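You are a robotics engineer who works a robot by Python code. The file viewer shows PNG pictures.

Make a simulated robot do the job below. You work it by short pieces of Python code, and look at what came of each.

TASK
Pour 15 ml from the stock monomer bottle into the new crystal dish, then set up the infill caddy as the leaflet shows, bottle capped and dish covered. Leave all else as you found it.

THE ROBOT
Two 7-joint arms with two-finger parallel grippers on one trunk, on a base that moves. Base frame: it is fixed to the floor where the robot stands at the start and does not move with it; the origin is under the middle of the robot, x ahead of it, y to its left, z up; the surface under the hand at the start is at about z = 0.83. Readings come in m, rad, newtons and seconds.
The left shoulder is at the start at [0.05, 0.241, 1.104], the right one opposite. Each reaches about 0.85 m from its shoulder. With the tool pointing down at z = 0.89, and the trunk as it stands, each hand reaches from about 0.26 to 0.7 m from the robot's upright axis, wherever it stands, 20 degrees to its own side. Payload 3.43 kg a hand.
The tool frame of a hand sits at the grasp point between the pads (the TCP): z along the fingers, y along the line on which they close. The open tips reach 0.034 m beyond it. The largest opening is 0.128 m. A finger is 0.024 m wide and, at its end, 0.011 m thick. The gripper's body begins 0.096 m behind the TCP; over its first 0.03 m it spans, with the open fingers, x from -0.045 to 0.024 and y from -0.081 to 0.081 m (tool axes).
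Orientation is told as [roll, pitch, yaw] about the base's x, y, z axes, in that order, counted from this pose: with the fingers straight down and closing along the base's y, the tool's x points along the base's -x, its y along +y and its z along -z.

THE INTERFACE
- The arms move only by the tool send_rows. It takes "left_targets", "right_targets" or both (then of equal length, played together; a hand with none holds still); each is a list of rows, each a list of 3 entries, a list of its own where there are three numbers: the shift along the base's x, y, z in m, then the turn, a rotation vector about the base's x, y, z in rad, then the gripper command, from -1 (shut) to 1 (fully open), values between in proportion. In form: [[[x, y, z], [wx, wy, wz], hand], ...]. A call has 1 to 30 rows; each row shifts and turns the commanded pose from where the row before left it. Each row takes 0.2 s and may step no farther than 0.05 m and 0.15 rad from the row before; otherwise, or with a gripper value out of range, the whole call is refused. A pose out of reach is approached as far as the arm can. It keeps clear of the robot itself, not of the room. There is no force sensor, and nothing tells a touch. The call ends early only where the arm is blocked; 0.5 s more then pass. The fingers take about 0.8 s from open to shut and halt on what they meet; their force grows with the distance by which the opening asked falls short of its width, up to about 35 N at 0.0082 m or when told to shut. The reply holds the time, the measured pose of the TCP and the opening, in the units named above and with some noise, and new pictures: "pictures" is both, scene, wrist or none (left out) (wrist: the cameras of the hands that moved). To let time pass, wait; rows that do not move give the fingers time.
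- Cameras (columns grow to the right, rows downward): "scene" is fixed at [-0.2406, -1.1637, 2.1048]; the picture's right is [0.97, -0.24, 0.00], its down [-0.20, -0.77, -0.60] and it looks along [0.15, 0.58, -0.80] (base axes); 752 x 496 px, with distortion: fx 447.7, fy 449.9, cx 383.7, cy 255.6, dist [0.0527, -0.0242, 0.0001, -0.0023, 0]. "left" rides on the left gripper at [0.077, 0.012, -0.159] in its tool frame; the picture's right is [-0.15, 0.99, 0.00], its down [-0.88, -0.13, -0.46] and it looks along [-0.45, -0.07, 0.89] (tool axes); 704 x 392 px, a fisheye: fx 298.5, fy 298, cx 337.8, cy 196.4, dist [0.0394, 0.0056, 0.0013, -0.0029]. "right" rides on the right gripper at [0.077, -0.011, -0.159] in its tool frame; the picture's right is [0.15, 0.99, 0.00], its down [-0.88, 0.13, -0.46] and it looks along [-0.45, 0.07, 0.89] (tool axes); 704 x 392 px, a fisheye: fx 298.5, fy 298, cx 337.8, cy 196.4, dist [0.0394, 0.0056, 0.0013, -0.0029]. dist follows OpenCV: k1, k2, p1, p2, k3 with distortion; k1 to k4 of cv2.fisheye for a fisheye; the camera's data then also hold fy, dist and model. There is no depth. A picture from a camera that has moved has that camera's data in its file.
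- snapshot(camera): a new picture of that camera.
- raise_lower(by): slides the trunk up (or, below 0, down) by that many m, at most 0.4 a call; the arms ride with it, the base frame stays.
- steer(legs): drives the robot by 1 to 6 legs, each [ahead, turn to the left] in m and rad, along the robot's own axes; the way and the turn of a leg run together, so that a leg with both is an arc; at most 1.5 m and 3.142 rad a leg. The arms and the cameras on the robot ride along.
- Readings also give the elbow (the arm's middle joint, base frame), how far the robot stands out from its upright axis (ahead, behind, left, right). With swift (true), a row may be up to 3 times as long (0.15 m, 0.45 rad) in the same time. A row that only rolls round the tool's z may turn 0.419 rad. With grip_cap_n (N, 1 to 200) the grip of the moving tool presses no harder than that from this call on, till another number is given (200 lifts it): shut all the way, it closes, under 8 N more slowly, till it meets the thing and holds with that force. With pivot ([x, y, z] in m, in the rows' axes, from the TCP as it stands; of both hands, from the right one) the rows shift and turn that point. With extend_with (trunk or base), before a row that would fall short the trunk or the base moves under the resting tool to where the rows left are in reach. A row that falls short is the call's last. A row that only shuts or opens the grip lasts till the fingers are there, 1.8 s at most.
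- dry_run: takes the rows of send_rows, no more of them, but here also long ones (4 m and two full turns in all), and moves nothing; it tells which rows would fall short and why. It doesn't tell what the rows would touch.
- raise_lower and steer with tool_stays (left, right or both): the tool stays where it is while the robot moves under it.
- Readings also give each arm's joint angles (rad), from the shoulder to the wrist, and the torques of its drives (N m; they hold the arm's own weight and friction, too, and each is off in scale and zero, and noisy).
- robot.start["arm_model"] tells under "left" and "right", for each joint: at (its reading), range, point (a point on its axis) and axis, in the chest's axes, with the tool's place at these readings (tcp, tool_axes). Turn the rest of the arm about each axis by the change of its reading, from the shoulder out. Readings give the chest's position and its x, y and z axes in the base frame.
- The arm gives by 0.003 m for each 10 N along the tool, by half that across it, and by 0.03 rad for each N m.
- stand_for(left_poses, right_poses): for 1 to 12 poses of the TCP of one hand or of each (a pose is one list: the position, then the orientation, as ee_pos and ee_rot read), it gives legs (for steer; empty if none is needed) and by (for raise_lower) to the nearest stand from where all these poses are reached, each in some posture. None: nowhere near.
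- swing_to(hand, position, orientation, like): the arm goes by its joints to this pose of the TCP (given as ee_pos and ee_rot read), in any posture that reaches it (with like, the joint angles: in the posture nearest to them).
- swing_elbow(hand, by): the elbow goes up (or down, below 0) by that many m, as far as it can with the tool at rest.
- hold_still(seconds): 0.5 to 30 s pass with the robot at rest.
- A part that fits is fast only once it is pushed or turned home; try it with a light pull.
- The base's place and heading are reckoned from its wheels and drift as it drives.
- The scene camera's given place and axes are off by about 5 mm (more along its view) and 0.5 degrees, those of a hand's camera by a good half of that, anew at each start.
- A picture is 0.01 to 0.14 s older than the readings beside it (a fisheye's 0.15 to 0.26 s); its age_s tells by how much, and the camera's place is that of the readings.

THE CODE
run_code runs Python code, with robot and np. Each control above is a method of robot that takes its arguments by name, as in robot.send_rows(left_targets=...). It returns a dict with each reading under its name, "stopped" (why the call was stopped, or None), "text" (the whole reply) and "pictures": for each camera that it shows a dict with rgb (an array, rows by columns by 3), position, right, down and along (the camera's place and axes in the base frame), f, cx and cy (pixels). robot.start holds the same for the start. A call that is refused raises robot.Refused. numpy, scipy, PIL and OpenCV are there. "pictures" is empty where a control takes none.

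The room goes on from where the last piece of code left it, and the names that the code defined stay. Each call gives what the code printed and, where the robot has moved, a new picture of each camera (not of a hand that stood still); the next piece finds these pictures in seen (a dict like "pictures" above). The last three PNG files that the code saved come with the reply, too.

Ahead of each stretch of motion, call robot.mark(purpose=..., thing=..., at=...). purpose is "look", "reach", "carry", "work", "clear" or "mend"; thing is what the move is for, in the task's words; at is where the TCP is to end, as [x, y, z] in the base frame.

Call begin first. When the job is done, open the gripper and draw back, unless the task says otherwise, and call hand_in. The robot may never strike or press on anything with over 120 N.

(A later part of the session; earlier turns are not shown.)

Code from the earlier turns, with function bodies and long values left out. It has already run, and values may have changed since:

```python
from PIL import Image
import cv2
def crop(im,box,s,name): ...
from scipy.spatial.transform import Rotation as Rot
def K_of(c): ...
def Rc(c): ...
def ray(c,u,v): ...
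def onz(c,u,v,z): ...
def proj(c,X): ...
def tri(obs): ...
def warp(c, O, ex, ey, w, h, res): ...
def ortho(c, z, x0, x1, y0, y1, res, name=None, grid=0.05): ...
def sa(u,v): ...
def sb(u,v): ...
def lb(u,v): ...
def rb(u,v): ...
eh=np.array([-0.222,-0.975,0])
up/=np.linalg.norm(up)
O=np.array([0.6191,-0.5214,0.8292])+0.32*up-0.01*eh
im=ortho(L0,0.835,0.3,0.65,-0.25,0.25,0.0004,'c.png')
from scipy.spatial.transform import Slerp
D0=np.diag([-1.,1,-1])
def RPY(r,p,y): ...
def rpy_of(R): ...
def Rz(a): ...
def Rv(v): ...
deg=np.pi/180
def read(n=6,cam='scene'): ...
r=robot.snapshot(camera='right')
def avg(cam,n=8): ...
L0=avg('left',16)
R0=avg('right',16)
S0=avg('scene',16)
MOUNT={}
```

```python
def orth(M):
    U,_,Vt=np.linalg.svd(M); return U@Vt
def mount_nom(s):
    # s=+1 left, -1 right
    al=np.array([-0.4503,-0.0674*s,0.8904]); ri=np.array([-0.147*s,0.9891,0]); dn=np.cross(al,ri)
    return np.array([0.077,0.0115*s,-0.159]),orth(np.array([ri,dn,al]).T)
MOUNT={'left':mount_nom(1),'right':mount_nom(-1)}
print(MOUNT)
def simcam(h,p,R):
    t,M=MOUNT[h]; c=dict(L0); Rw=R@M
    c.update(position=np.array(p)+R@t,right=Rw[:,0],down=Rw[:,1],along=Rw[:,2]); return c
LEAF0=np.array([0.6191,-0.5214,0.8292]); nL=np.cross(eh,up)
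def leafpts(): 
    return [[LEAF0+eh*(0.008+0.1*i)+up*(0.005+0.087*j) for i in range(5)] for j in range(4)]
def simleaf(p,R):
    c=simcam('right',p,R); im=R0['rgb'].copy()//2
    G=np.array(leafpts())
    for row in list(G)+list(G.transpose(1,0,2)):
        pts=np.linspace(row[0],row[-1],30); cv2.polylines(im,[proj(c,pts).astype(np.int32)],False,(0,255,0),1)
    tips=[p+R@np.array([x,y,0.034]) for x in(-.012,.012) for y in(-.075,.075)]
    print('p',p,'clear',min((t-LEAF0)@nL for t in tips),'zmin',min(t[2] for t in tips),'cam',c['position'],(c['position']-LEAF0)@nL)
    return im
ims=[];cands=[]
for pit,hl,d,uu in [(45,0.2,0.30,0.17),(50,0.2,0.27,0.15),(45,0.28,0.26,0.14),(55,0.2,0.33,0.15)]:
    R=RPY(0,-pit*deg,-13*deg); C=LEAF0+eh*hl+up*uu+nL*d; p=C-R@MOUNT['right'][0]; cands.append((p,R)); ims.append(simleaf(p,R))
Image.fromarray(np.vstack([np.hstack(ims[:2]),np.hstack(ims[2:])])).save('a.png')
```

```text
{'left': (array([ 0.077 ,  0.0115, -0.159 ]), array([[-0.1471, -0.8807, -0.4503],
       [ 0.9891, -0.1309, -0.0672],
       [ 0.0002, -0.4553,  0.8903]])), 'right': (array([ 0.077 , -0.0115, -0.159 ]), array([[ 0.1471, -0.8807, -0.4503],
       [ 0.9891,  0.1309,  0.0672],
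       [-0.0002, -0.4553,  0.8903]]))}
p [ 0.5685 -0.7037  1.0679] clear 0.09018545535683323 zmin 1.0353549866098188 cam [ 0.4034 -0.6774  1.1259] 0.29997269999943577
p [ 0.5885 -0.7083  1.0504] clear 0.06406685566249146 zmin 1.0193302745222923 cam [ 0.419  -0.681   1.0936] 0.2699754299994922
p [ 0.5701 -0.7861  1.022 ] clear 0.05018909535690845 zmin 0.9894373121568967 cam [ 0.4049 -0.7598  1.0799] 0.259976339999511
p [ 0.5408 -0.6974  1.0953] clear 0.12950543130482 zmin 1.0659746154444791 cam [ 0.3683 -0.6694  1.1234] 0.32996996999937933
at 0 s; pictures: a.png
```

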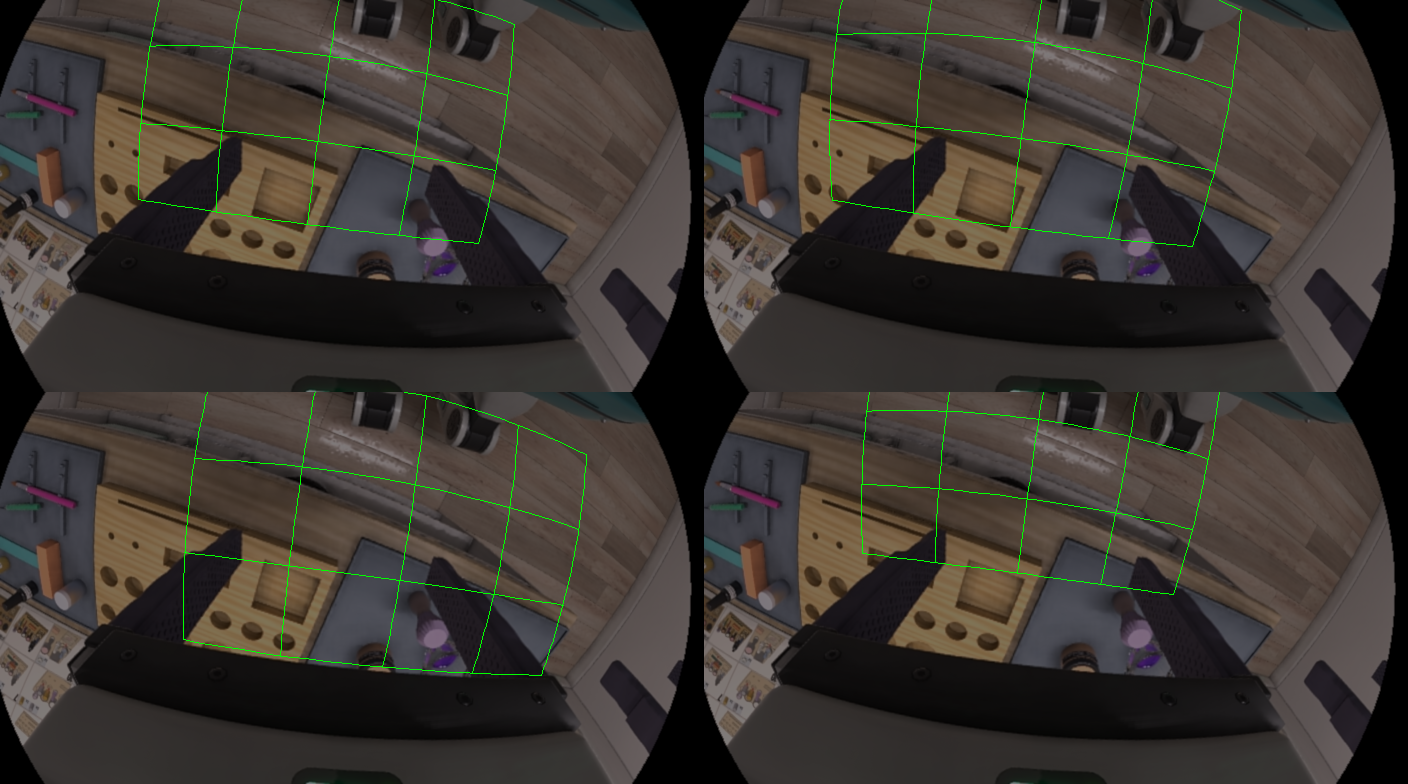

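```python
def toolpose(c,h=None):
    h=h or c['cam']; t,M=MOUNT[h]; R=orth(Rc(c))@M.T; return np.array(c['position'])-R@t,R
CMD={'left':[np.array([0.3555,0.1097,1.0872]),RPY(0,0,0),1.0],'right':[np.array([0.3165,-0.1962,1.0335]),RPY(0,0,0),1.0]}
def G(gap): return float(np.clip(gap/0.128*2-1,-1,1))
def plan(h,wps,smooth=0.4,start=None):
    # wps: dicts p,R,g,v,w,T ; returns absolute samples every 0.2 s
    p,R,g=start or CMD[h]; ts=[0];ps=[np.array(p)];Rs=[R];gs=[g]
    for w in wps:
        p1=np.array(w.get('p',ps[-1]),float);R1=w.get('R',Rs[-1]);g1=w.get('g',gs[-1])
        T=max(np.linalg.norm(p1-ps[-1])/w.get('v',0.22),np.linalg.norm(Rot.from_matrix(R1@Rs[-1].T).as_rotvec())/w.get('w',0.68),w.get('T',0.0),1e-3)
        ts.append(ts[-1]+T);ps.append(p1);Rs.append(R1);gs.append(g1)
    ts=np.array(ts);ps=np.array(ps);sl=Slerp(ts,Rot.from_matrix(Rs))
    n=int(np.ceil((ts[-1]+smooth)/0.2-1e-6)); out=[]
    for k in range(1,n+1):
        t=k/n*(ts[-1]+smooth); tt=np.clip(np.linspace(t-smooth,t,15),0,ts[-1])
        out.append([np.array([np.interp(tt,ts,ps[:,i]).mean() for i in range(3)]),sl(tt).mean().as_matrix(),float(np.interp(tt,ts,gs).mean())])
    out[-1]=[ps[-1],Rs[-1],gs[-1]]
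    return out
def rows_of(start,samples):
    p,R,g=start;rows=[]
    for p1,R1,g1 in samples:
        rows.append([[float(x) for x in p1-p],[float(x) for x in Rot.from_matrix(R1@R.T).as_rotvec()],float(np.clip(g1,-1,1))]);p,R=p1,R1
    return rows
LOG=[];last=None
def play(S,verbose=True,**kw):
    global last
    n=max(len(s) for s in S.values())
    S={h:s+[s[-1]]*(n-len(s)) for h,s in S.items()}
    nch=int(np.ceil(n/30)); ch=int(np.ceil(n/nch))
    for i in range(0,n,ch):
        a={h+'_targets':rows_of(CMD[h],s[i:i+ch]) for h,s in S.items()}
        r=robot.send_rows(**a,**kw); last=r
        for h,s in S.items(): CMD[h]=list(s[i:i+ch][-1])
        LOG.append({k:v for k,v in r.items() if k!='pictures'})
        bad=r['stopped'] or any(np.linalg.norm(np.array(r[h+'_ee_pos'])-CMD[h][0])>0.012 for h in S)
        if bad: print('!!!',r['text']); raise RuntimeError('move fell short')
    if verbose:
        for h in S: print(h,'t',r['t'],'pos',np.array(r[h+'_ee_pos']),'err',(np.array(r[h+'_ee_pos'])-CMD[h][0])*1000,'roterr',Rot.from_matrix(RPY(*r[h+'_ee_rot'])@CMD[h][1].T).as_rotvec(),'gap',r[h+'_finger_gap'],'q',np.array(r[h+'_joint angles']).round(2),'elb',np.array(r[h+'_elbow']).round(2))
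    return r
def go(h,*wps,smooth=0.4,**kw): return play({h:plan(h,wps,smooth)},**kw)
def dry(h,*wps,n=30):
    s=plan(h,wps); 
    if len(s)>n: s=[s[i] for i in np.linspace(0,len(s)-1,n).round().astype(int)]
    r=robot.dry_run(**{h+'_targets':rows_of(CMD[h],s)}); print(len(s),r['text']); return r
ims=[];cands=[]
for pit,hl,d,uu,yw in [(40,0.22,0.28,0.17,-13),(42,0.29,0.26,0.15,-20),(45,0.29,0.25,0.13,-20),(38,0.27,0.27,0.18,-25)]:
    R=RPY(0,-pit*deg,yw*deg); C=LEAF0+eh*hl+up*uu+nL*d; p=C-R@MOUNT['right'][0]; cands.append((p,R)); ims.append(simleaf(p,R))
Image.fromarray(np.vstack([np.hstack(ims[:2]),np.hstack(ims[2:])])).save('a.png')
r=dry('right',dict(p=cands[1][0],R=cands[1][1])); print(r.keys())
```

```text
p [ 0.5755 -0.7258  1.0436] clear 0.0679034894111399 zmin 1.0098544082452308 cam [ 0.4158 -0.7007  1.1159] 0.27997451999947354
p [ 0.5652 -0.8158  1.022 ] clear 0.04080735076874106 zmin 0.9886895007531854 cam [ 0.4075 -0.7706  1.0886] 0.2599763399995109
p [ 0.567  -0.8166  1.0083] clear 0.03239927519767344 zmin 0.9757888979166107 cam [ 0.4063 -0.7703  1.0663] 0.24997724999952972
p [ 0.5666 -0.8091  1.0417] clear 0.04552937312618753 zmin 1.0075552623637962 cam [ 0.418  -0.7525  1.1196] 0.2699754299994922
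18 right hand would fall short: row 13, 14, 15, 16, 17 (row 13: joint 7 at its end (1 is at the shoulder); short by 0.033 m and 0.035 rad; no clear posture reaches the last pose from here; it does with the base 0.2 m ahead and 0.0 to the left; it does with the tool turned by [-0.384, -0.262, -0.244] rad about the base axes; with extend_with the robot looks for a place from which the rows are in reach)
dict_keys(['stopped', 'text', 'right hand would fall short', 'pictures'])
at 0 s; pictures: scene, a.png
```

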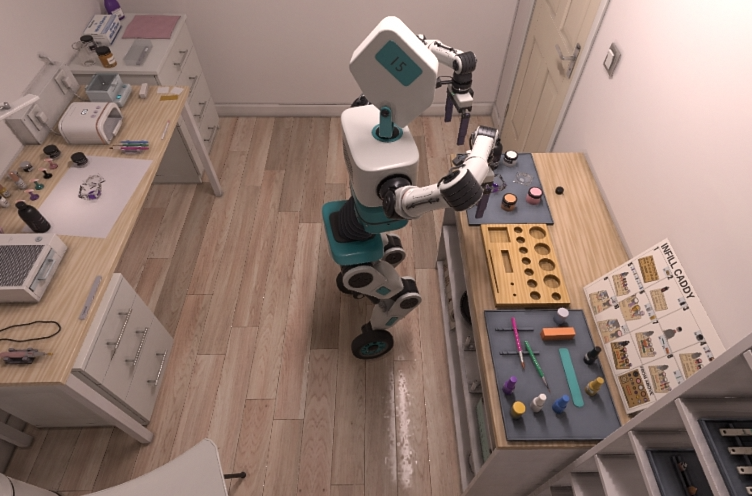

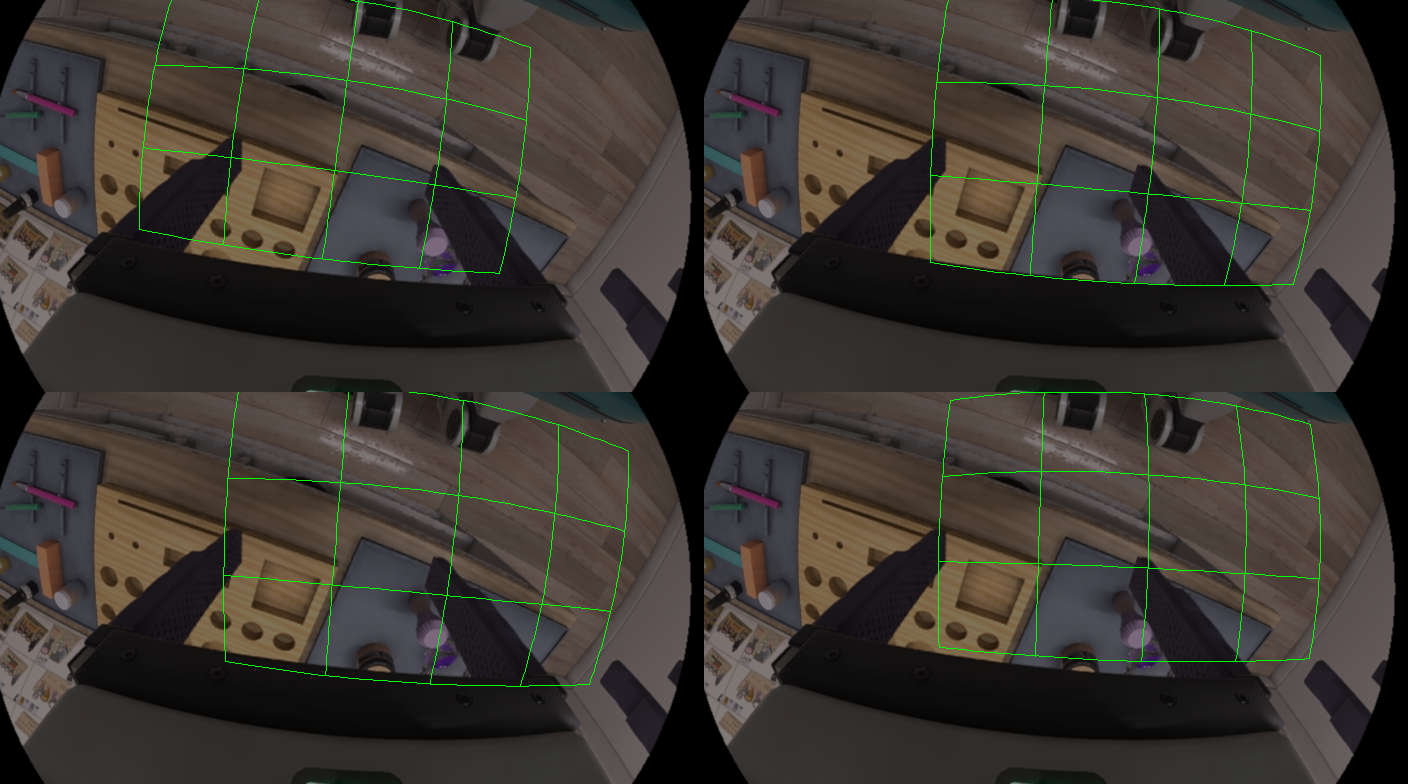

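```python
AM=robot.start['arm_model']
def _rot(a,t):
    K=np.array([[0,-a[2],a[1]],[a[2],0,-a[0]],[-a[1],a[0],0]]); return np.eye(3)+np.sin(t)*K+(1-np.cos(t))*K@K
ARM={h:dict(at=np.array(m['at']),rng=np.array(m['range']),pt=np.array(m['point']),ax=np.array(m['axis'])/np.linalg.norm(m['axis'],axis=1)[:,None],tcp=np.array(m['tcp']),R=orth(np.array(m['tool_axes']).T)) for h,m in AM.items()}
BASE=[0.,0.,0.,1.104]
def fk(h,q,base=None):
    b=base or BASE; m=ARM[h]; R=Rz(b[2]); t=np.array([b[0],b[1],b[3]]); pts=[];axs=[]
    for i in range(7):
        pts.append(R@m['pt'][i]+t); axs.append(R@m['ax'][i])
        Ri=_rot(m['ax'][i],q[i]-m['at'][i]); t=t+R@(m['pt'][i]-Ri@m['pt'][i]); R=R@Ri
    return R@m['tcp']+t,R@m['R'],np.array(pts),np.array(axs)
def ik(h,p,R,q0,base=None,it=40,k0=0.0):
    m=ARM[h];q=np.array(q0,float);mid=m['rng'].mean(1);hw=(m['rng'][:,1]-m['rng'][:,0])/2
    for i in range(it):
        p0,R0_,pts,axs=fk(h,q,base); e=np.r_[p-p0,0.3*Rot.from_matrix(R@R0_.T).as_rotvec()]
        if np.linalg.norm(e)<2e-4 and (k0==0 or i>3): break
        J=np.vstack([np.cross(axs,p0-pts).T,0.3*axs.T]); free=np.ones(7)
        for _ in range(3):
            Jf=J*free; Ji=Jf.T@np.linalg.inv(Jf@Jf.T+1e-4*np.eye(6)); dq=Ji@e
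            if k0 and i<3: dq+=(np.eye(7)-Ji@Jf)@(-k0*((q-mid)/hw)**7*free)
            hit=((q+dq<m['rng'][:,0]+0.02)&(dq<0)|(q+dq>m['rng'][:,1]-0.02)&(dq>0))&(free>0)
            if not hit.any(): break
            free[hit]=0
        dq*=min(1,0.3/max(np.abs(dq).max(),1e-9)); q=np.clip(q+dq,m['rng'][:,0],m['rng'][:,1])
    p0,R0_,pts,axs=fk(h,q,base)
    return q,np.linalg.norm(np.r_[p-p0,0.3*Rot.from_matrix(R@R0_.T).as_rotvec()])
def track(h,samples,q0,base=None,pr=True):
    q=np.array(q0);worst=0;mm=9;m=ARM[h];ez=9
    for p,R,g in samples:
        q,e=ik(h,p,R,q,base,k0=0.15);worst=max(worst,e);mg=np.minimum(q-m['rng'][:,0],m['rng'][:,1]-q);mm=min(mm,mg.min()); ez=min(ez,fk(h,q,base)[2][3][2])
    if pr: print(h,'err %.4f margin %.2f minelbz %.2f'%(worst,mm,ez),'q',q.round(2),'elbow',fk(h,q,base)[2][3].round(2))
    return q,worst,mm
Q={h:ARM[h]['at'].copy() for h in ARM}
for h in ARM:
    p,R,pts,axs=fk(h,np.zeros(7)); print(h,p,R,pts,axs,sep='\n')
```

```text
left
[0.0501 0.2411 0.258 ]
[[-1.      0.0002  0.0001]
 [ 0.0002  1.      0.    ]
 [-0.0001  0.     -1.    ]]
[[0.05   0.1767 1.104 ]
 [0.05   0.2411 1.104 ]
 [0.0501 0.2411 1.011 ]
 [0.07   0.2411 0.794 ]
 [0.05   0.2411 0.698 ]
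 [0.05   0.2411 0.494 ]
 [0.05   0.2411 0.439 ]]
[[ 0.     -1.      0.    ]
 [ 1.      0.     -0.    ]
 [ 0.0001 -0.      1.    ]
 [ 0.     -1.     -0.0001]
 [-0.      0.      1.    ]
 [-0.0001 -1.     -0.    ]
 [-0.0001 -0.      1.    ]]
right
[ 0.0501 -0.2412  0.2581]
[[-1.      0.0001  0.0002]
 [ 0.0001  1.     -0.0001]
 [-0.0002 -0.0001 -1.    ]]
[[ 0.05   -0.1768  1.104 ]
 [ 0.05   -0.2412  1.104 ]
 [ 0.05   -0.2412  1.011 ]
 [ 0.07   -0.2412  0.794 ]
 [ 0.05   -0.2413  0.698 ]
 [ 0.0502 -0.2414  0.4941]
 [ 0.0501 -0.2413  0.4391]]
[[ 0.     -1.      0.    ]
 [-1.      0.     -0.0001]
 [ 0.0001 -0.0001 -1.    ]
 [-0.0001 -1.      0.0001]
 [ 0.0002 -0.     -1.    ]
 [-0.0001 -1.      0.0001]
 [ 0.0002 -0.0001 -1.    ]]
at 0 s; pictures: none, as the robot has not moved
```

```python
def ony(c,u,v,y):
    d=ray(c,u,v); o=np.array(c['position']); return o+d*(y-o[1])/d[1]
for y in (-0.12,-0.15,-0.18): print('knee',ony(S0,408.7,302.5,y),'front',ony(S0,421,298,y))
print('waist',ony(S0,408,222,-0.1),ony(S0,408,222,-0.05))
crop(R0,(300,0,704,120),4,'a.png'); crop(L0,(150,0,450,120),4,'b.png')
print(tri([(R0,378,36),(L0,236,38)]),tri([(R0,470,62),(L0,334,20)]))
print('desk edge',[onz(R0,u,v,0.83) for u,v in [(100,33),(300,90),(450,147),(575,226)]])
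print('cabinet foot',[onz(S0,u,v,0.0) for u,v in [(437,262),(448,380),(458,470)]])
```

```text
knee [ 0.1456 -0.12    0.2708] front [ 0.2056 -0.12    0.2873]
knee [ 0.1345 -0.15    0.3235] front [ 0.1928 -0.15    0.3396]
knee [ 0.1234 -0.18    0.3762] front [ 0.1799 -0.18    0.3918]
waist [ 0.1227 -0.1     0.8306] [ 0.1398 -0.05    0.7707]
(array([ 0.1845, -0.123 ,  0.479 ]), [array([-0.4,  1.1]), array([-0.1, -1. ])]) (array([0.1889, 0.1244, 0.4454]), [array([ 0.1, -0.4]), array([0.1, 0.4])])
desk edge [array([ 0.2216, -0.5376,  0.83  ]), array([ 0.2873, -0.2451,  0.83  ]), array([ 0.3282, -0.0436,  0.83  ]), array([0.4191, 0.2527, 0.83  ])]
cabinet foot [array([0.4382, 0.2559, 0.    ]), array([ 0.2672, -0.4299,  0.    ]), array([ 0.1778, -0.8153,  0.    ])]
at 0 s; pictures: a.png, b.png
```

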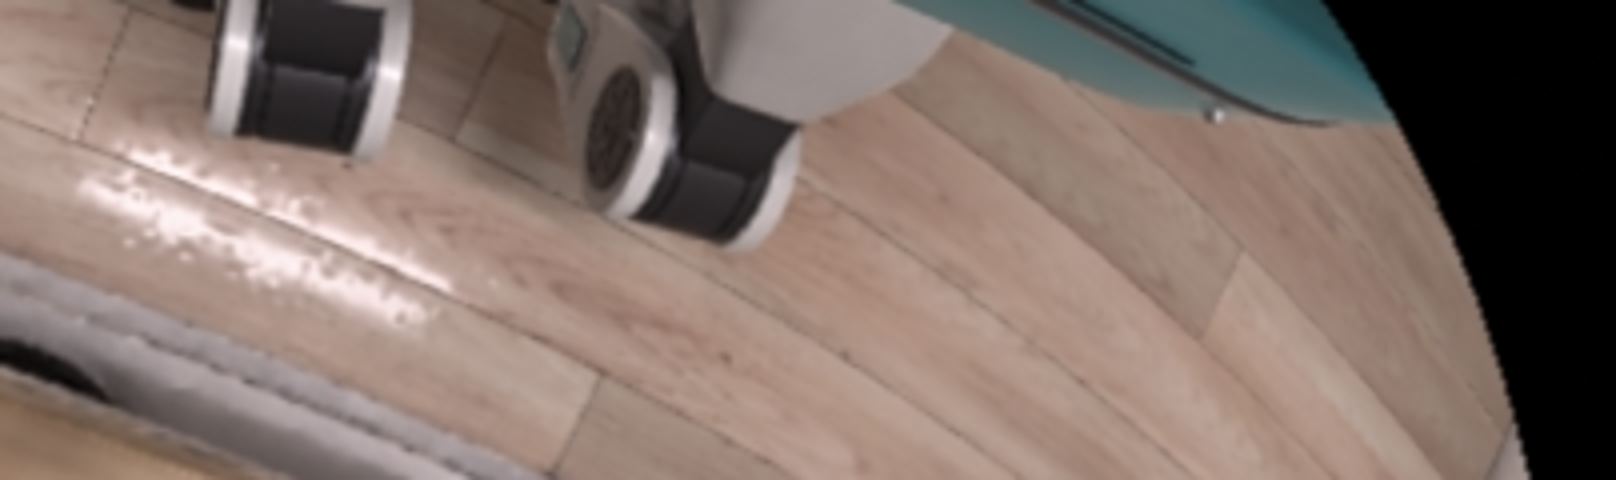

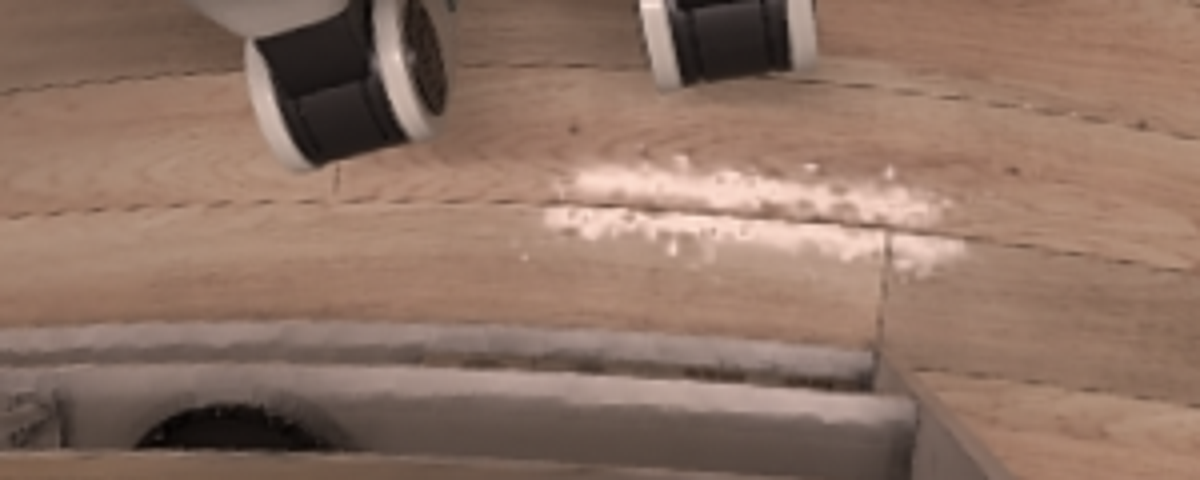

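```python
def TOOL(head,pitch,roll): return Rz(head*deg)@Rv([0,-pitch*deg,0])@D0@Rz(roll*deg)
ims=[];cands=[]
b1=[0.07,0,0,1.104]
for pit,hl,d,uu,yw,ro in [(75,0.24,0.28,0.15,-20,180),(72,0.27,0.27,0.16,-25,180),(70,0.22,0.30,0.17,-22,185),(80,0.26,0.26,0.13,-25,185)]:
    R=TOOL(yw,pit,ro); C=LEAF0+eh*hl+up*uu+nL*d; p=C-R@MOUNT['right'][0]; cands.append((p,R)); ims.append(simleaf(p,R))
    st=[CMD['right'][0]+[0.07,0,0],CMD['right'][1],1]
    track('right',plan('right',[dict(p=[0.44,-0.45,1.06],R=TOOL(-10,20,90)),dict(p=p,R=R)],start=st),Q['right'],b1)
Image.fromarray(np.vstack([np.hstack(ims[:2]),np.hstack(ims[2:])])).save('a.png')
```

```text
p [ 0.5234 -0.7745  0.983 ] clear 0.06487072185047084 zmin 0.9626483518766115 cam [ 0.4017 -0.718   1.0986] 0.2799745199994734
right err 0.0000 margin 0.19 minelbz 1.10 q [ 1.61  1.84 -1.79  1.38 -0.59  0.14 -0.98] elbow [ 0.06 -0.54  1.1 ]
p [ 0.519  -0.8146  0.9799] clear 0.0542748892687956 zmin 0.9579870670326489 cam [ 0.4083 -0.7503  1.1023] 0.26997542999949226
right err 0.0000 margin 0.19 minelbz 1.11 q [ 1.4   1.78 -1.63  1.24 -0.7   0.16 -0.79] elbow [ 0.08 -0.55  1.11]
p [ 0.511  -0.7473  0.9985] clear 0.0875079933755637 zmin 0.9694560550272473 cam [ 0.3989 -0.6969  1.1259] 0.2999726999994358
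right err 0.0000 margin 0.19 minelbz 1.16 q [ 0.91  1.95 -1.27  1.56 -1.1   0.03 -0.14] elbow [ 0.05 -0.54  1.17]
p [ 0.5322 -0.8039  0.9671] clear 0.040668115468561486 zmin 0.9430180981890417 cam [ 0.4045 -0.7392  1.0713] 0.25997633999951103
right err 0.0000 margin 0.19 minelbz 1.06 q [ 2.16  1.83 -2.26  1.27 -0.37  0.07 -1.23] elbow [ 0.07 -0.54  1.06]
at 0 s; pictures: a.png
```

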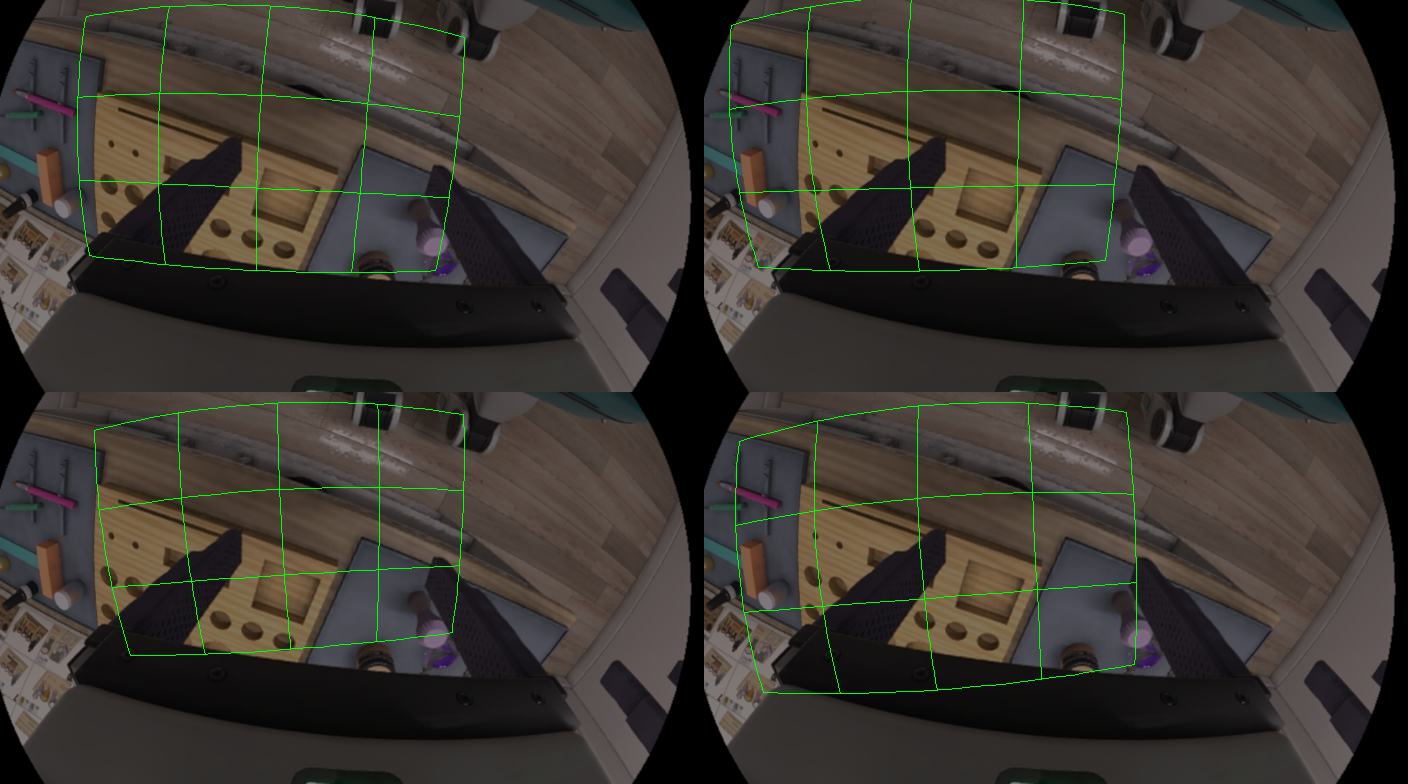

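```python
VIEWS={'L0':L0,'R0':R0,'S0':S0}
def snap(name,cam,n=10):
    c=avg(cam,n); VIEWS[name]=c; globals()[name]=c; c['base']=list(BASE); return c
robot.mark(purpose='reach',thing='stock monomer bottle',at=[0.425,0.11,1.087])
r=robot.steer(legs=[[0.07,0.0]]); print(r['text'])
snap('L1','left');snap('R1','right');snap('S1','scene')
print(toolpose(L1),toolpose(R1),L1['position']-L0['position'],R1['position']-R0['position'])
crop(L1,(0,0,704,392),2,'a.png');crop(R1,(0,0,704,392),2,'b.png')
```

```text
t: 1.3
left_ee_pos: [0.428, 0.1089, 1.0865]
left_ee_rot: [0.0, -0.001, -0.002]
left_finger_gap: 0.1278
left_joint angles: [2.032, 0.555, -1.377, 1.85, 2.089, -1.859, 1.41]
left_joint torques: [10.96, -0.33, 5.02, -3.22, 0.18, -0.03, 0.07]
left_elbow: [0.3657, 0.3862, 1.2271]
right_ee_pos: [0.3877, -0.1953, 1.0345]
right_ee_rot: [0.001, 0.001, -0.001]
right_finger_gap: 0.1281
right_joint angles: [-0.34, 2.419, 0.785, 2.18, -0.771, 1.332, -2.149]
right_joint torques: [5.12, 1.16, 2.7, -5.39, 0.12, 0.04, -0.04]
right_elbow: [0.2131, -0.4358, 1.3291]
trunk travel left (down, up): [-0.275, 0.126]
robot x, y, heading: [0.0689, 0.0035, -0.004]
stands out: [0.401, 0.28, 0.45, 0.507]
chest position: [0.0717, 0.0005, 1.1045]
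chest axes: [[1.0, -0.0021, -0.0003], [0.0021, 1.0, 0.0], [0.0003, 0.0, 1.0]]
(array([0.4274, 0.1078, 1.0869]), array([[-1.    ,  0.0012, -0.0004],
       [ 0.0012,  1.    , -0.0011],
       [ 0.0004, -0.0011, -1.    ]])) (array([ 0.3869, -0.1963,  1.0331]), array([[-1.    ,  0.0037,  0.0009],
       [ 0.0037,  1.    ,  0.0008],
       [-0.0009,  0.0008, -1.    ]])) [ 0.0729 -0.0016  0.0001] [ 0.0711 -0.0009 -0.0008]
at 1 s; pictures: scene, right, left, a.png, b.png
```

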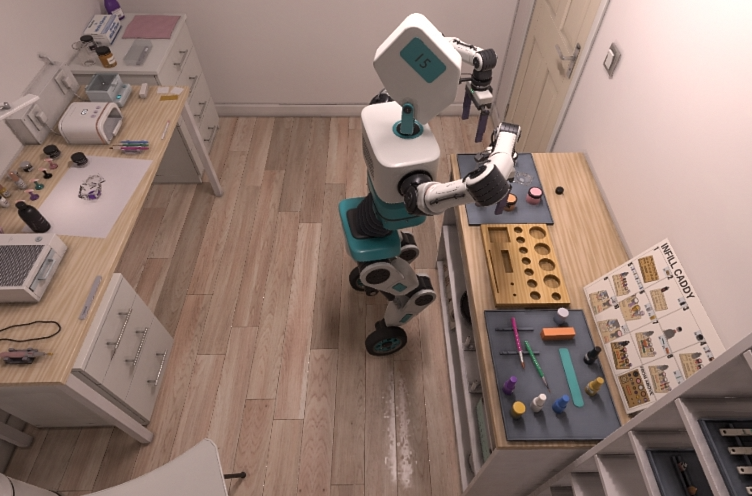

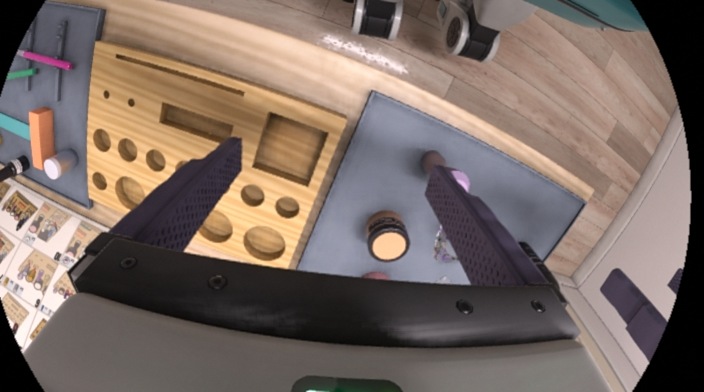

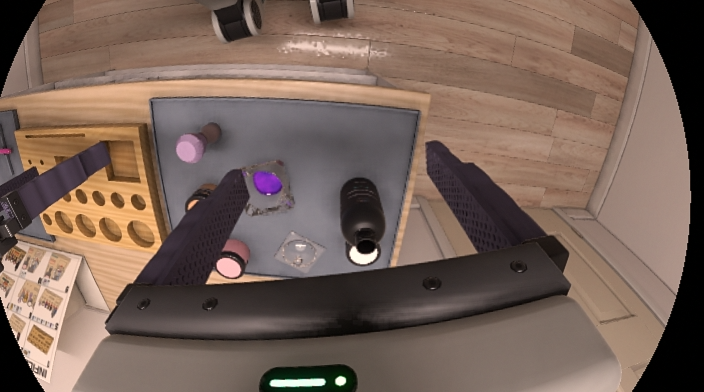

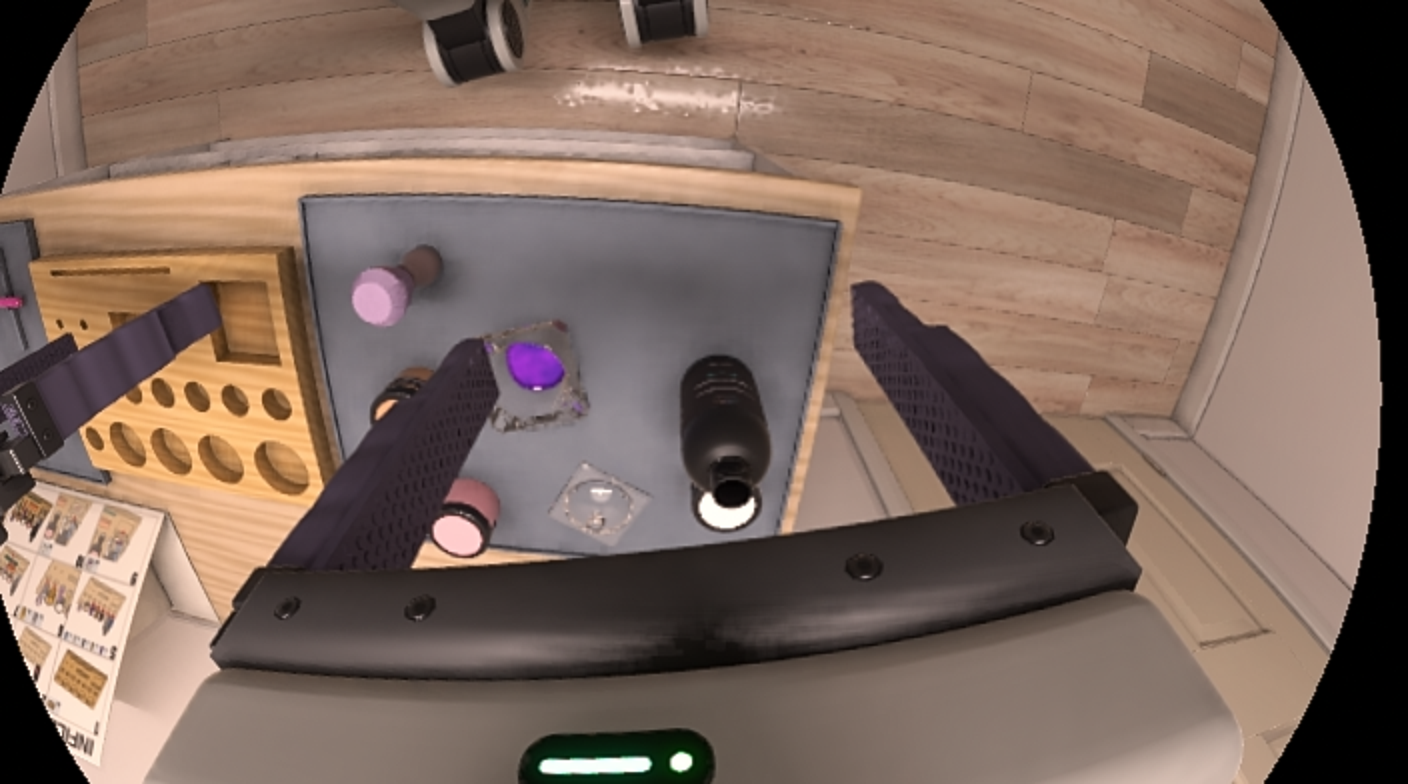

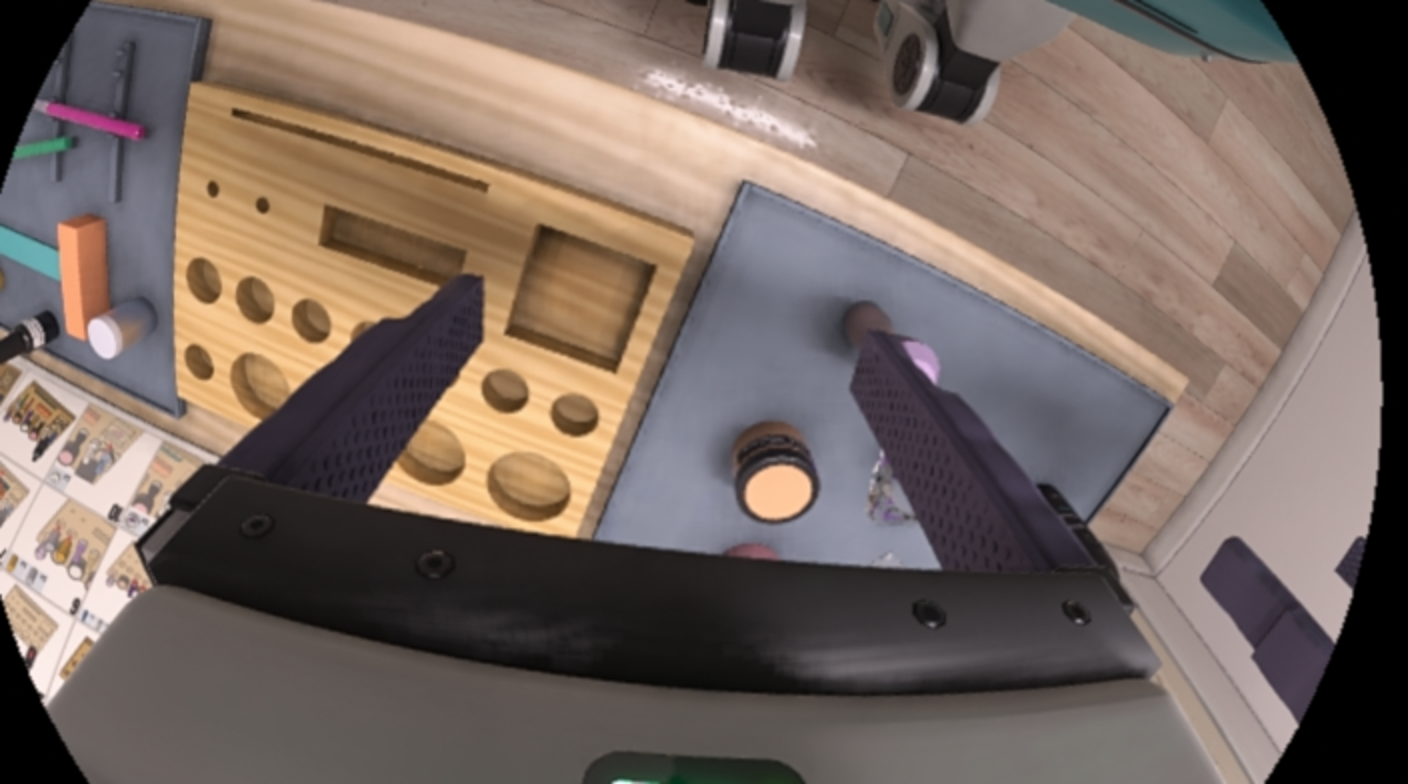

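```python
BASE[:]=[0.0715,0.0,-0.0021,1.104]
for h in CMD:
    CMD[h][0]=Rz(-0.0021)@CMD[h][0]+[0.0715,0,0]; CMD[h][1]=Rz(-0.0021)@CMD[h][1]
R=TOOL(-17,74,181); C=LEAF0+eh*0.25+up*0.152+nL*0.275; pL=C-R@MOUNT['right'][0]; RL=R
Image.fromarray(simleaf(pL,RL)).save('a.png')
w1=dict(p=[0.44,-0.47,1.04],R=TOOL(-10,18,90))
d=dry('right',w1,dict(p=pL,R=RL))
if not d['right hand would fall short']:
    robot.mark(purpose='look',thing='leaflet',at=[float(x) for x in pL])
    go('right',w1); snap('R2','right')
    go('right',dict(p=pL,R=RL)); snap('R3','right',24); snap('S3','scene'); snap('L3','left')
    crop(R2,(0,0,704,392),2,'a.png')
    im=warp(R3,O,eh,-up,0.45,0.33,0.0003); Image.fromarray(im).save('b.png')
else: print(d)
```

```text
p [ 0.5275 -0.7771  0.9798] clear 0.0628452828707803 zmin 0.9576283836452635 cam [ 0.4047 -0.729   1.0978] 0.27497497499948276
29 every row is in reach
Traceback (most recent call last):
  File "code13", line 9, in <module>
    if not d['right hand would fall short']:
           ~^^^^^^^^^^^^^^^^^^^^^^^^^^^^^^^
KeyError: 'right hand would fall short'
at 1 s; pictures: scene, a.png
```

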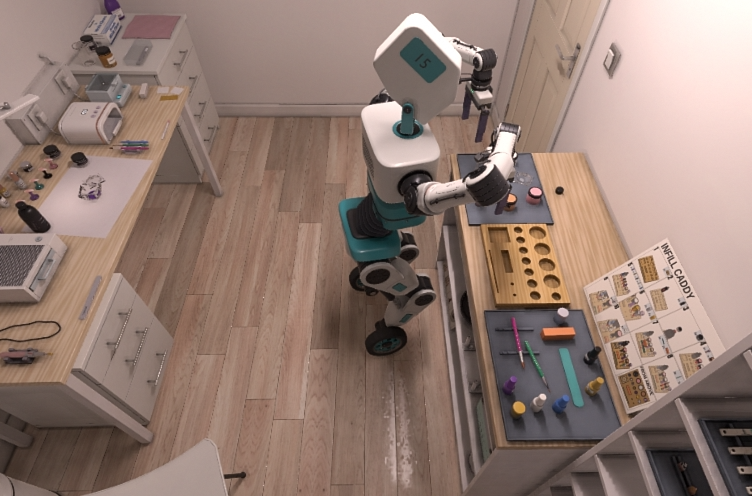

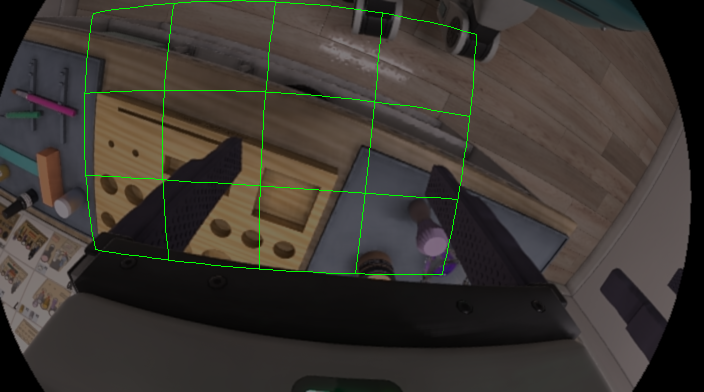

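```python
def ok(d): return 'every row is in reach' in d['text']
def hand_pts(h,g):
    gap=(g+1)/2*0.128; s=1 if h=='left' else -1; P_=[]
    for z in np.linspace(0.034,-0.096,14):
        th=np.interp(-z,[-0.034,-0.01,0.01,0.096],[0.011,0.014,0.02,0.02])
        for x in(-.012,0,.012):
            for sg in(-1,1):
                for y in (gap/2,gap/2+th): P_.append([x,sg*y,z])
    for z in (-0.096,-0.11,-0.126):
        for x in np.linspace(-0.045,0.024,5):
            for y in np.linspace(-0.081,0.081,11): P_.append([x,y,z])
    for z in np.linspace(-0.14,-0.28,7):
        for a in np.linspace(0,2*np.pi,12,endpoint=False): P_.append([0.05*np.cos(a),(0.07 if z>-0.18 else 0.05)*np.sin(a),z])
    for dx in(-.025,0,.028):
        for dy in(-.028,0,.028):
            for dz in(0.012,-0.02,-0.045): P_.append([0.077+dx,0.0115*s+dy,-0.159+dz])
    return np.array(P_)
OBS={'bottle':(0.545,0.118,0.029,0.985),'wjar':(0.625,0.12,0.026,0.88),'dish':(0.52,-0.02,0.047,0.88),'lid':(0.645,0.015,0.045,0.86),'ojar':(0.528,-0.109,0.026,0.88),'pjar':(0.638,-0.105,0.026,0.88),'dust':(0.415,-0.071,0.018,0.935),'cap':(0.75,-0.088,0.016,0.85),
 'wsmall':(0.477,-0.617,0.017,0.885),'black':(0.497,-0.765,0.015,0.905),'gold':(0.455,-0.845,0.015,0.905),'blue':(0.34,-0.868,0.015,0.905),'white':(0.283,-0.85,0.015,0.905),'purple':(0.228,-0.785,0.015,0.905),'ysmall':(0.215,-0.85,0.017,0.885)}
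def clearance(h,samples,skip=(),extra=None,pr=True,n=4):
    res={}
    for k,(p,R,g) in enumerate(samples):
        Pt=hand_pts(h,g)
        if extra is not None: Pt=np.vstack([Pt,extra])
        W=Pt@R.T+p
        d={}
        for name,(x,y,r_,zt) in OBS.items():
            if name in skip: continue
            dr=np.hypot(W[:,0]-x,W[:,1]-y)-r_; dz=W[:,2]-zt
            d[name]=np.where((dr>0)&(dz>0),np.hypot(dr,dz),np.maximum(dr,dz)).min()
        d['desk']=W[:,2].min()-0.833
        V=W-LEAF0; inl=(V@eh>-0.03)&(V@eh<0.45)&(V@up<0.33)
        if inl.any(): d['leaflet']=(V[inl]@nL).min()
        for name,v in d.items():
            if name not in res or v<res[name][0]: res[name]=(v,k)
    s=sorted(res.items(),key=lambda a:a[1][0])
    if pr: print(h,'clear:',', '.join('%s %.3f@%d'%(a,b[0],b[1]) for a,b in s[:n]))
    return s[0][1][0]
w1=dict(p=[0.44,-0.47,1.05],R=TOOL(-10,18,90))
c=clearance('right',plan('right',[w1,dict(p=pL,R=RL)]))
if c>0.03 and ok(dry('right',w1,dict(p=pL,R=RL))):
    robot.mark(purpose='look',thing='leaflet',at=[float(x) for x in pL])
    go('right',w1); snap('R2','right')
    go('right',dict(p=pL,R=RL)); snap('R3','right',24); snap('S3','scene'); snap('L3','left')
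    crop(R2,(0,0,704,392),2,'a.png')
    im=warp(R3,O,eh,-up,0.45,0.33,0.0003); Image.fromarray(im).save('b.png')
```

```text
right clear: leaflet 0.063@28, wsmall 0.067@22, gold 0.068@28, dust 0.076@0
29 every row is in reach
right t 4.7 pos [ 0.4388 -0.4697  1.0489] err [-1.2  0.3 -1.1] roterr [-0.0003 -0.0018 -0.0027] gap 0.1281 q [ 0.61  1.76 -0.13  1.97 -1.39  1.68 -1.04] elb [ 0.1  -0.55  1.16]
right t 8.3 pos [ 0.5276 -0.7785  0.9823] err [ 0.0797 -1.3601  2.5083] roterr [0.0036 0.0029 0.0032] gap 0.1281 q [ 1.56  1.81 -1.75  1.29 -0.36  0.25 -1.19] elb [ 0.07 -0.55  1.1 ]
at 8 s; pictures: scene, right, a.png, b.png
```

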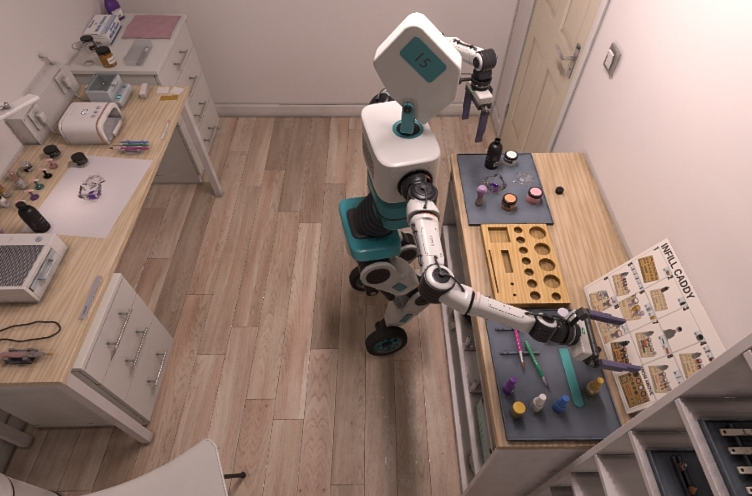

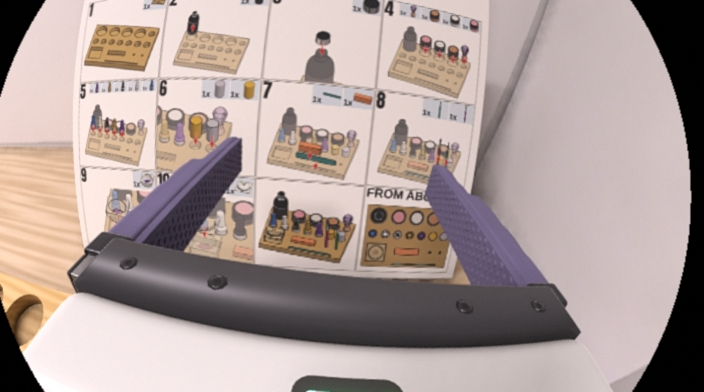

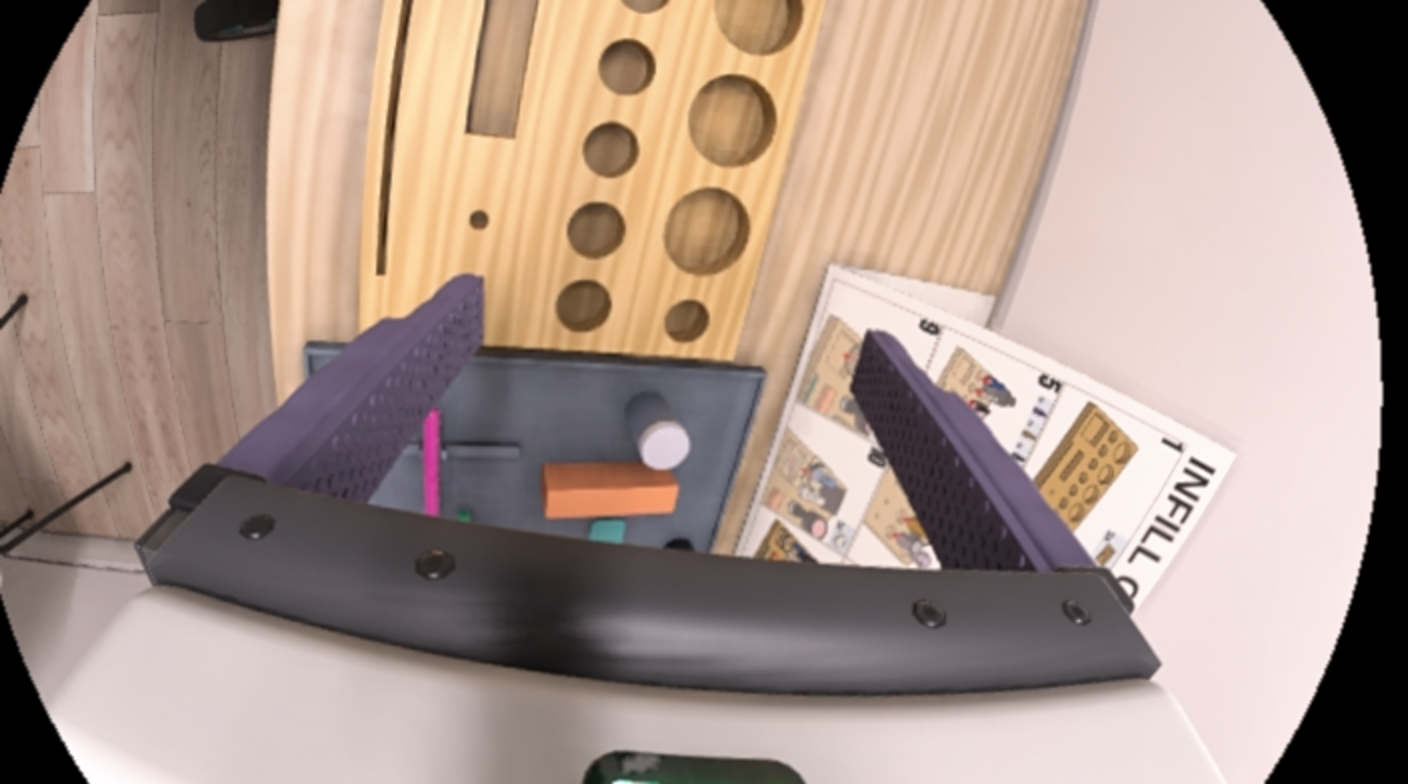

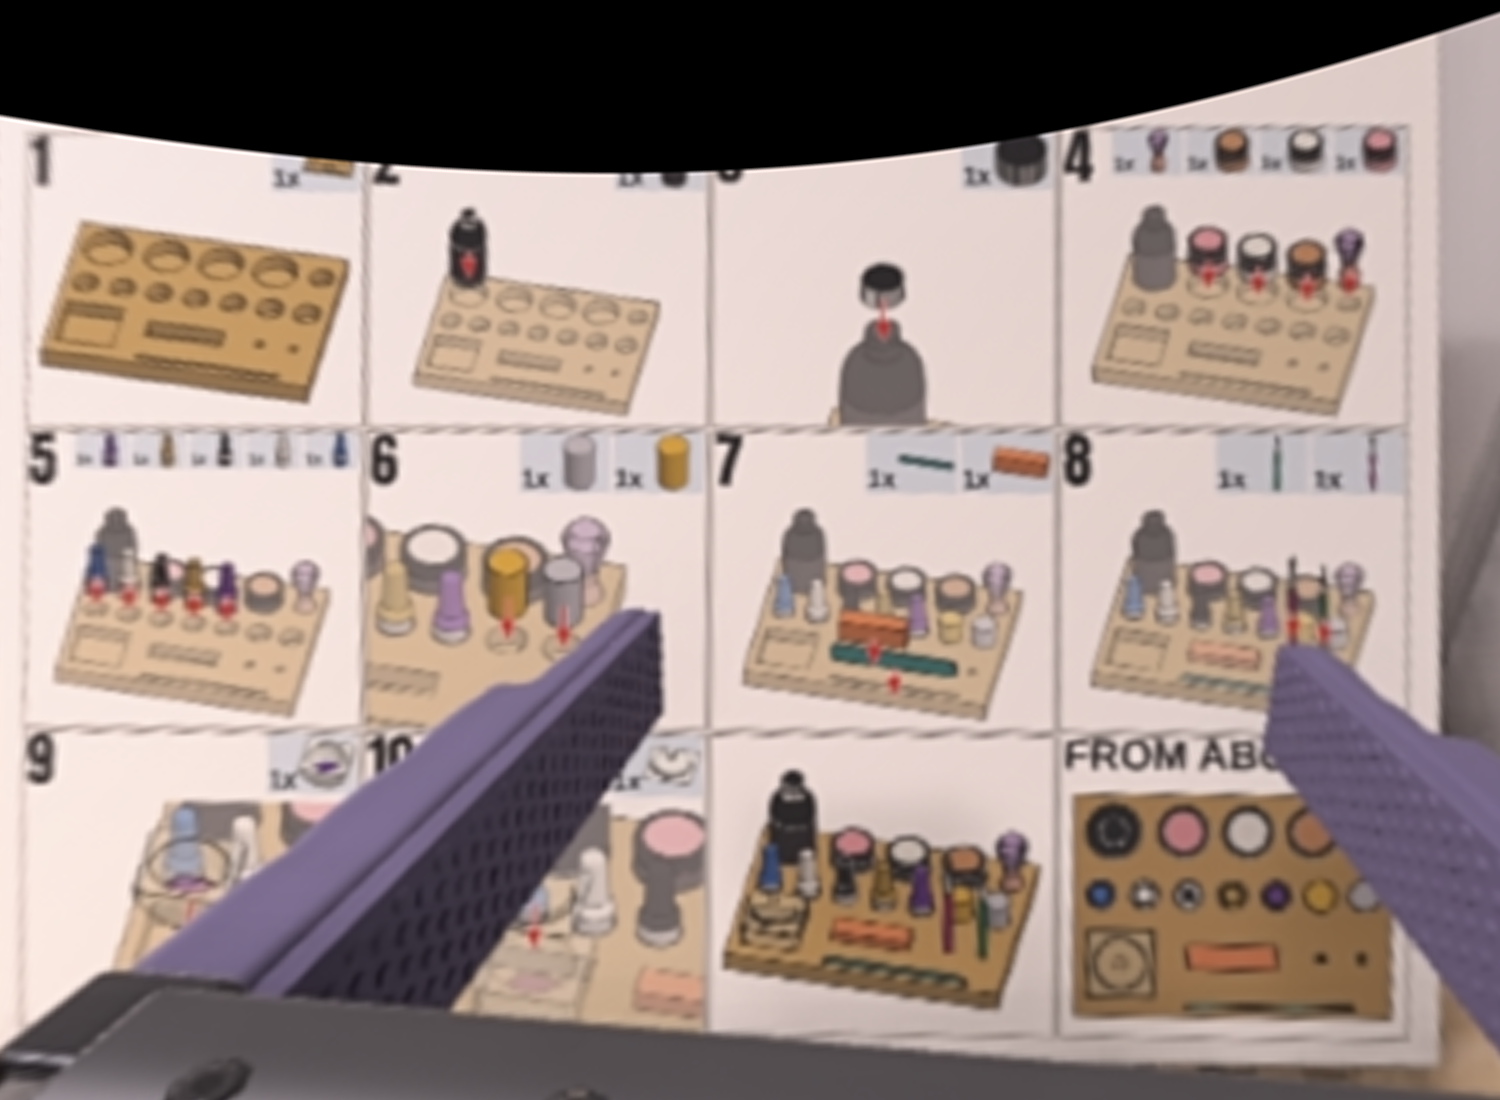

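```python
def sharp(im,s=2.5,a=1.2):
    f=im.astype(np.float32); b=cv2.GaussianBlur(f,(0,0),s); return np.clip(f+a*(f-b),0,255).astype(np.uint8)
def panel(c,x0,y0,x1,y1,res=0.00015):
    return warp(c,O+eh*x0*0.0003-up*y0*0.0003,eh,-up,(x1-x0)*0.0003,(y1-y0)*0.0003,res)
Image.fromarray(sharp(panel(R3,700,420,1420,1040),6)).save('a.png')
Image.fromarray(sharp(panel(R3,700,120,1420,440),6)).save('b.png')
crop(S3,(460,130,580,235),10,'c.png')
```

```text
at 8 s; pictures: a.png, b.png, c.png
```

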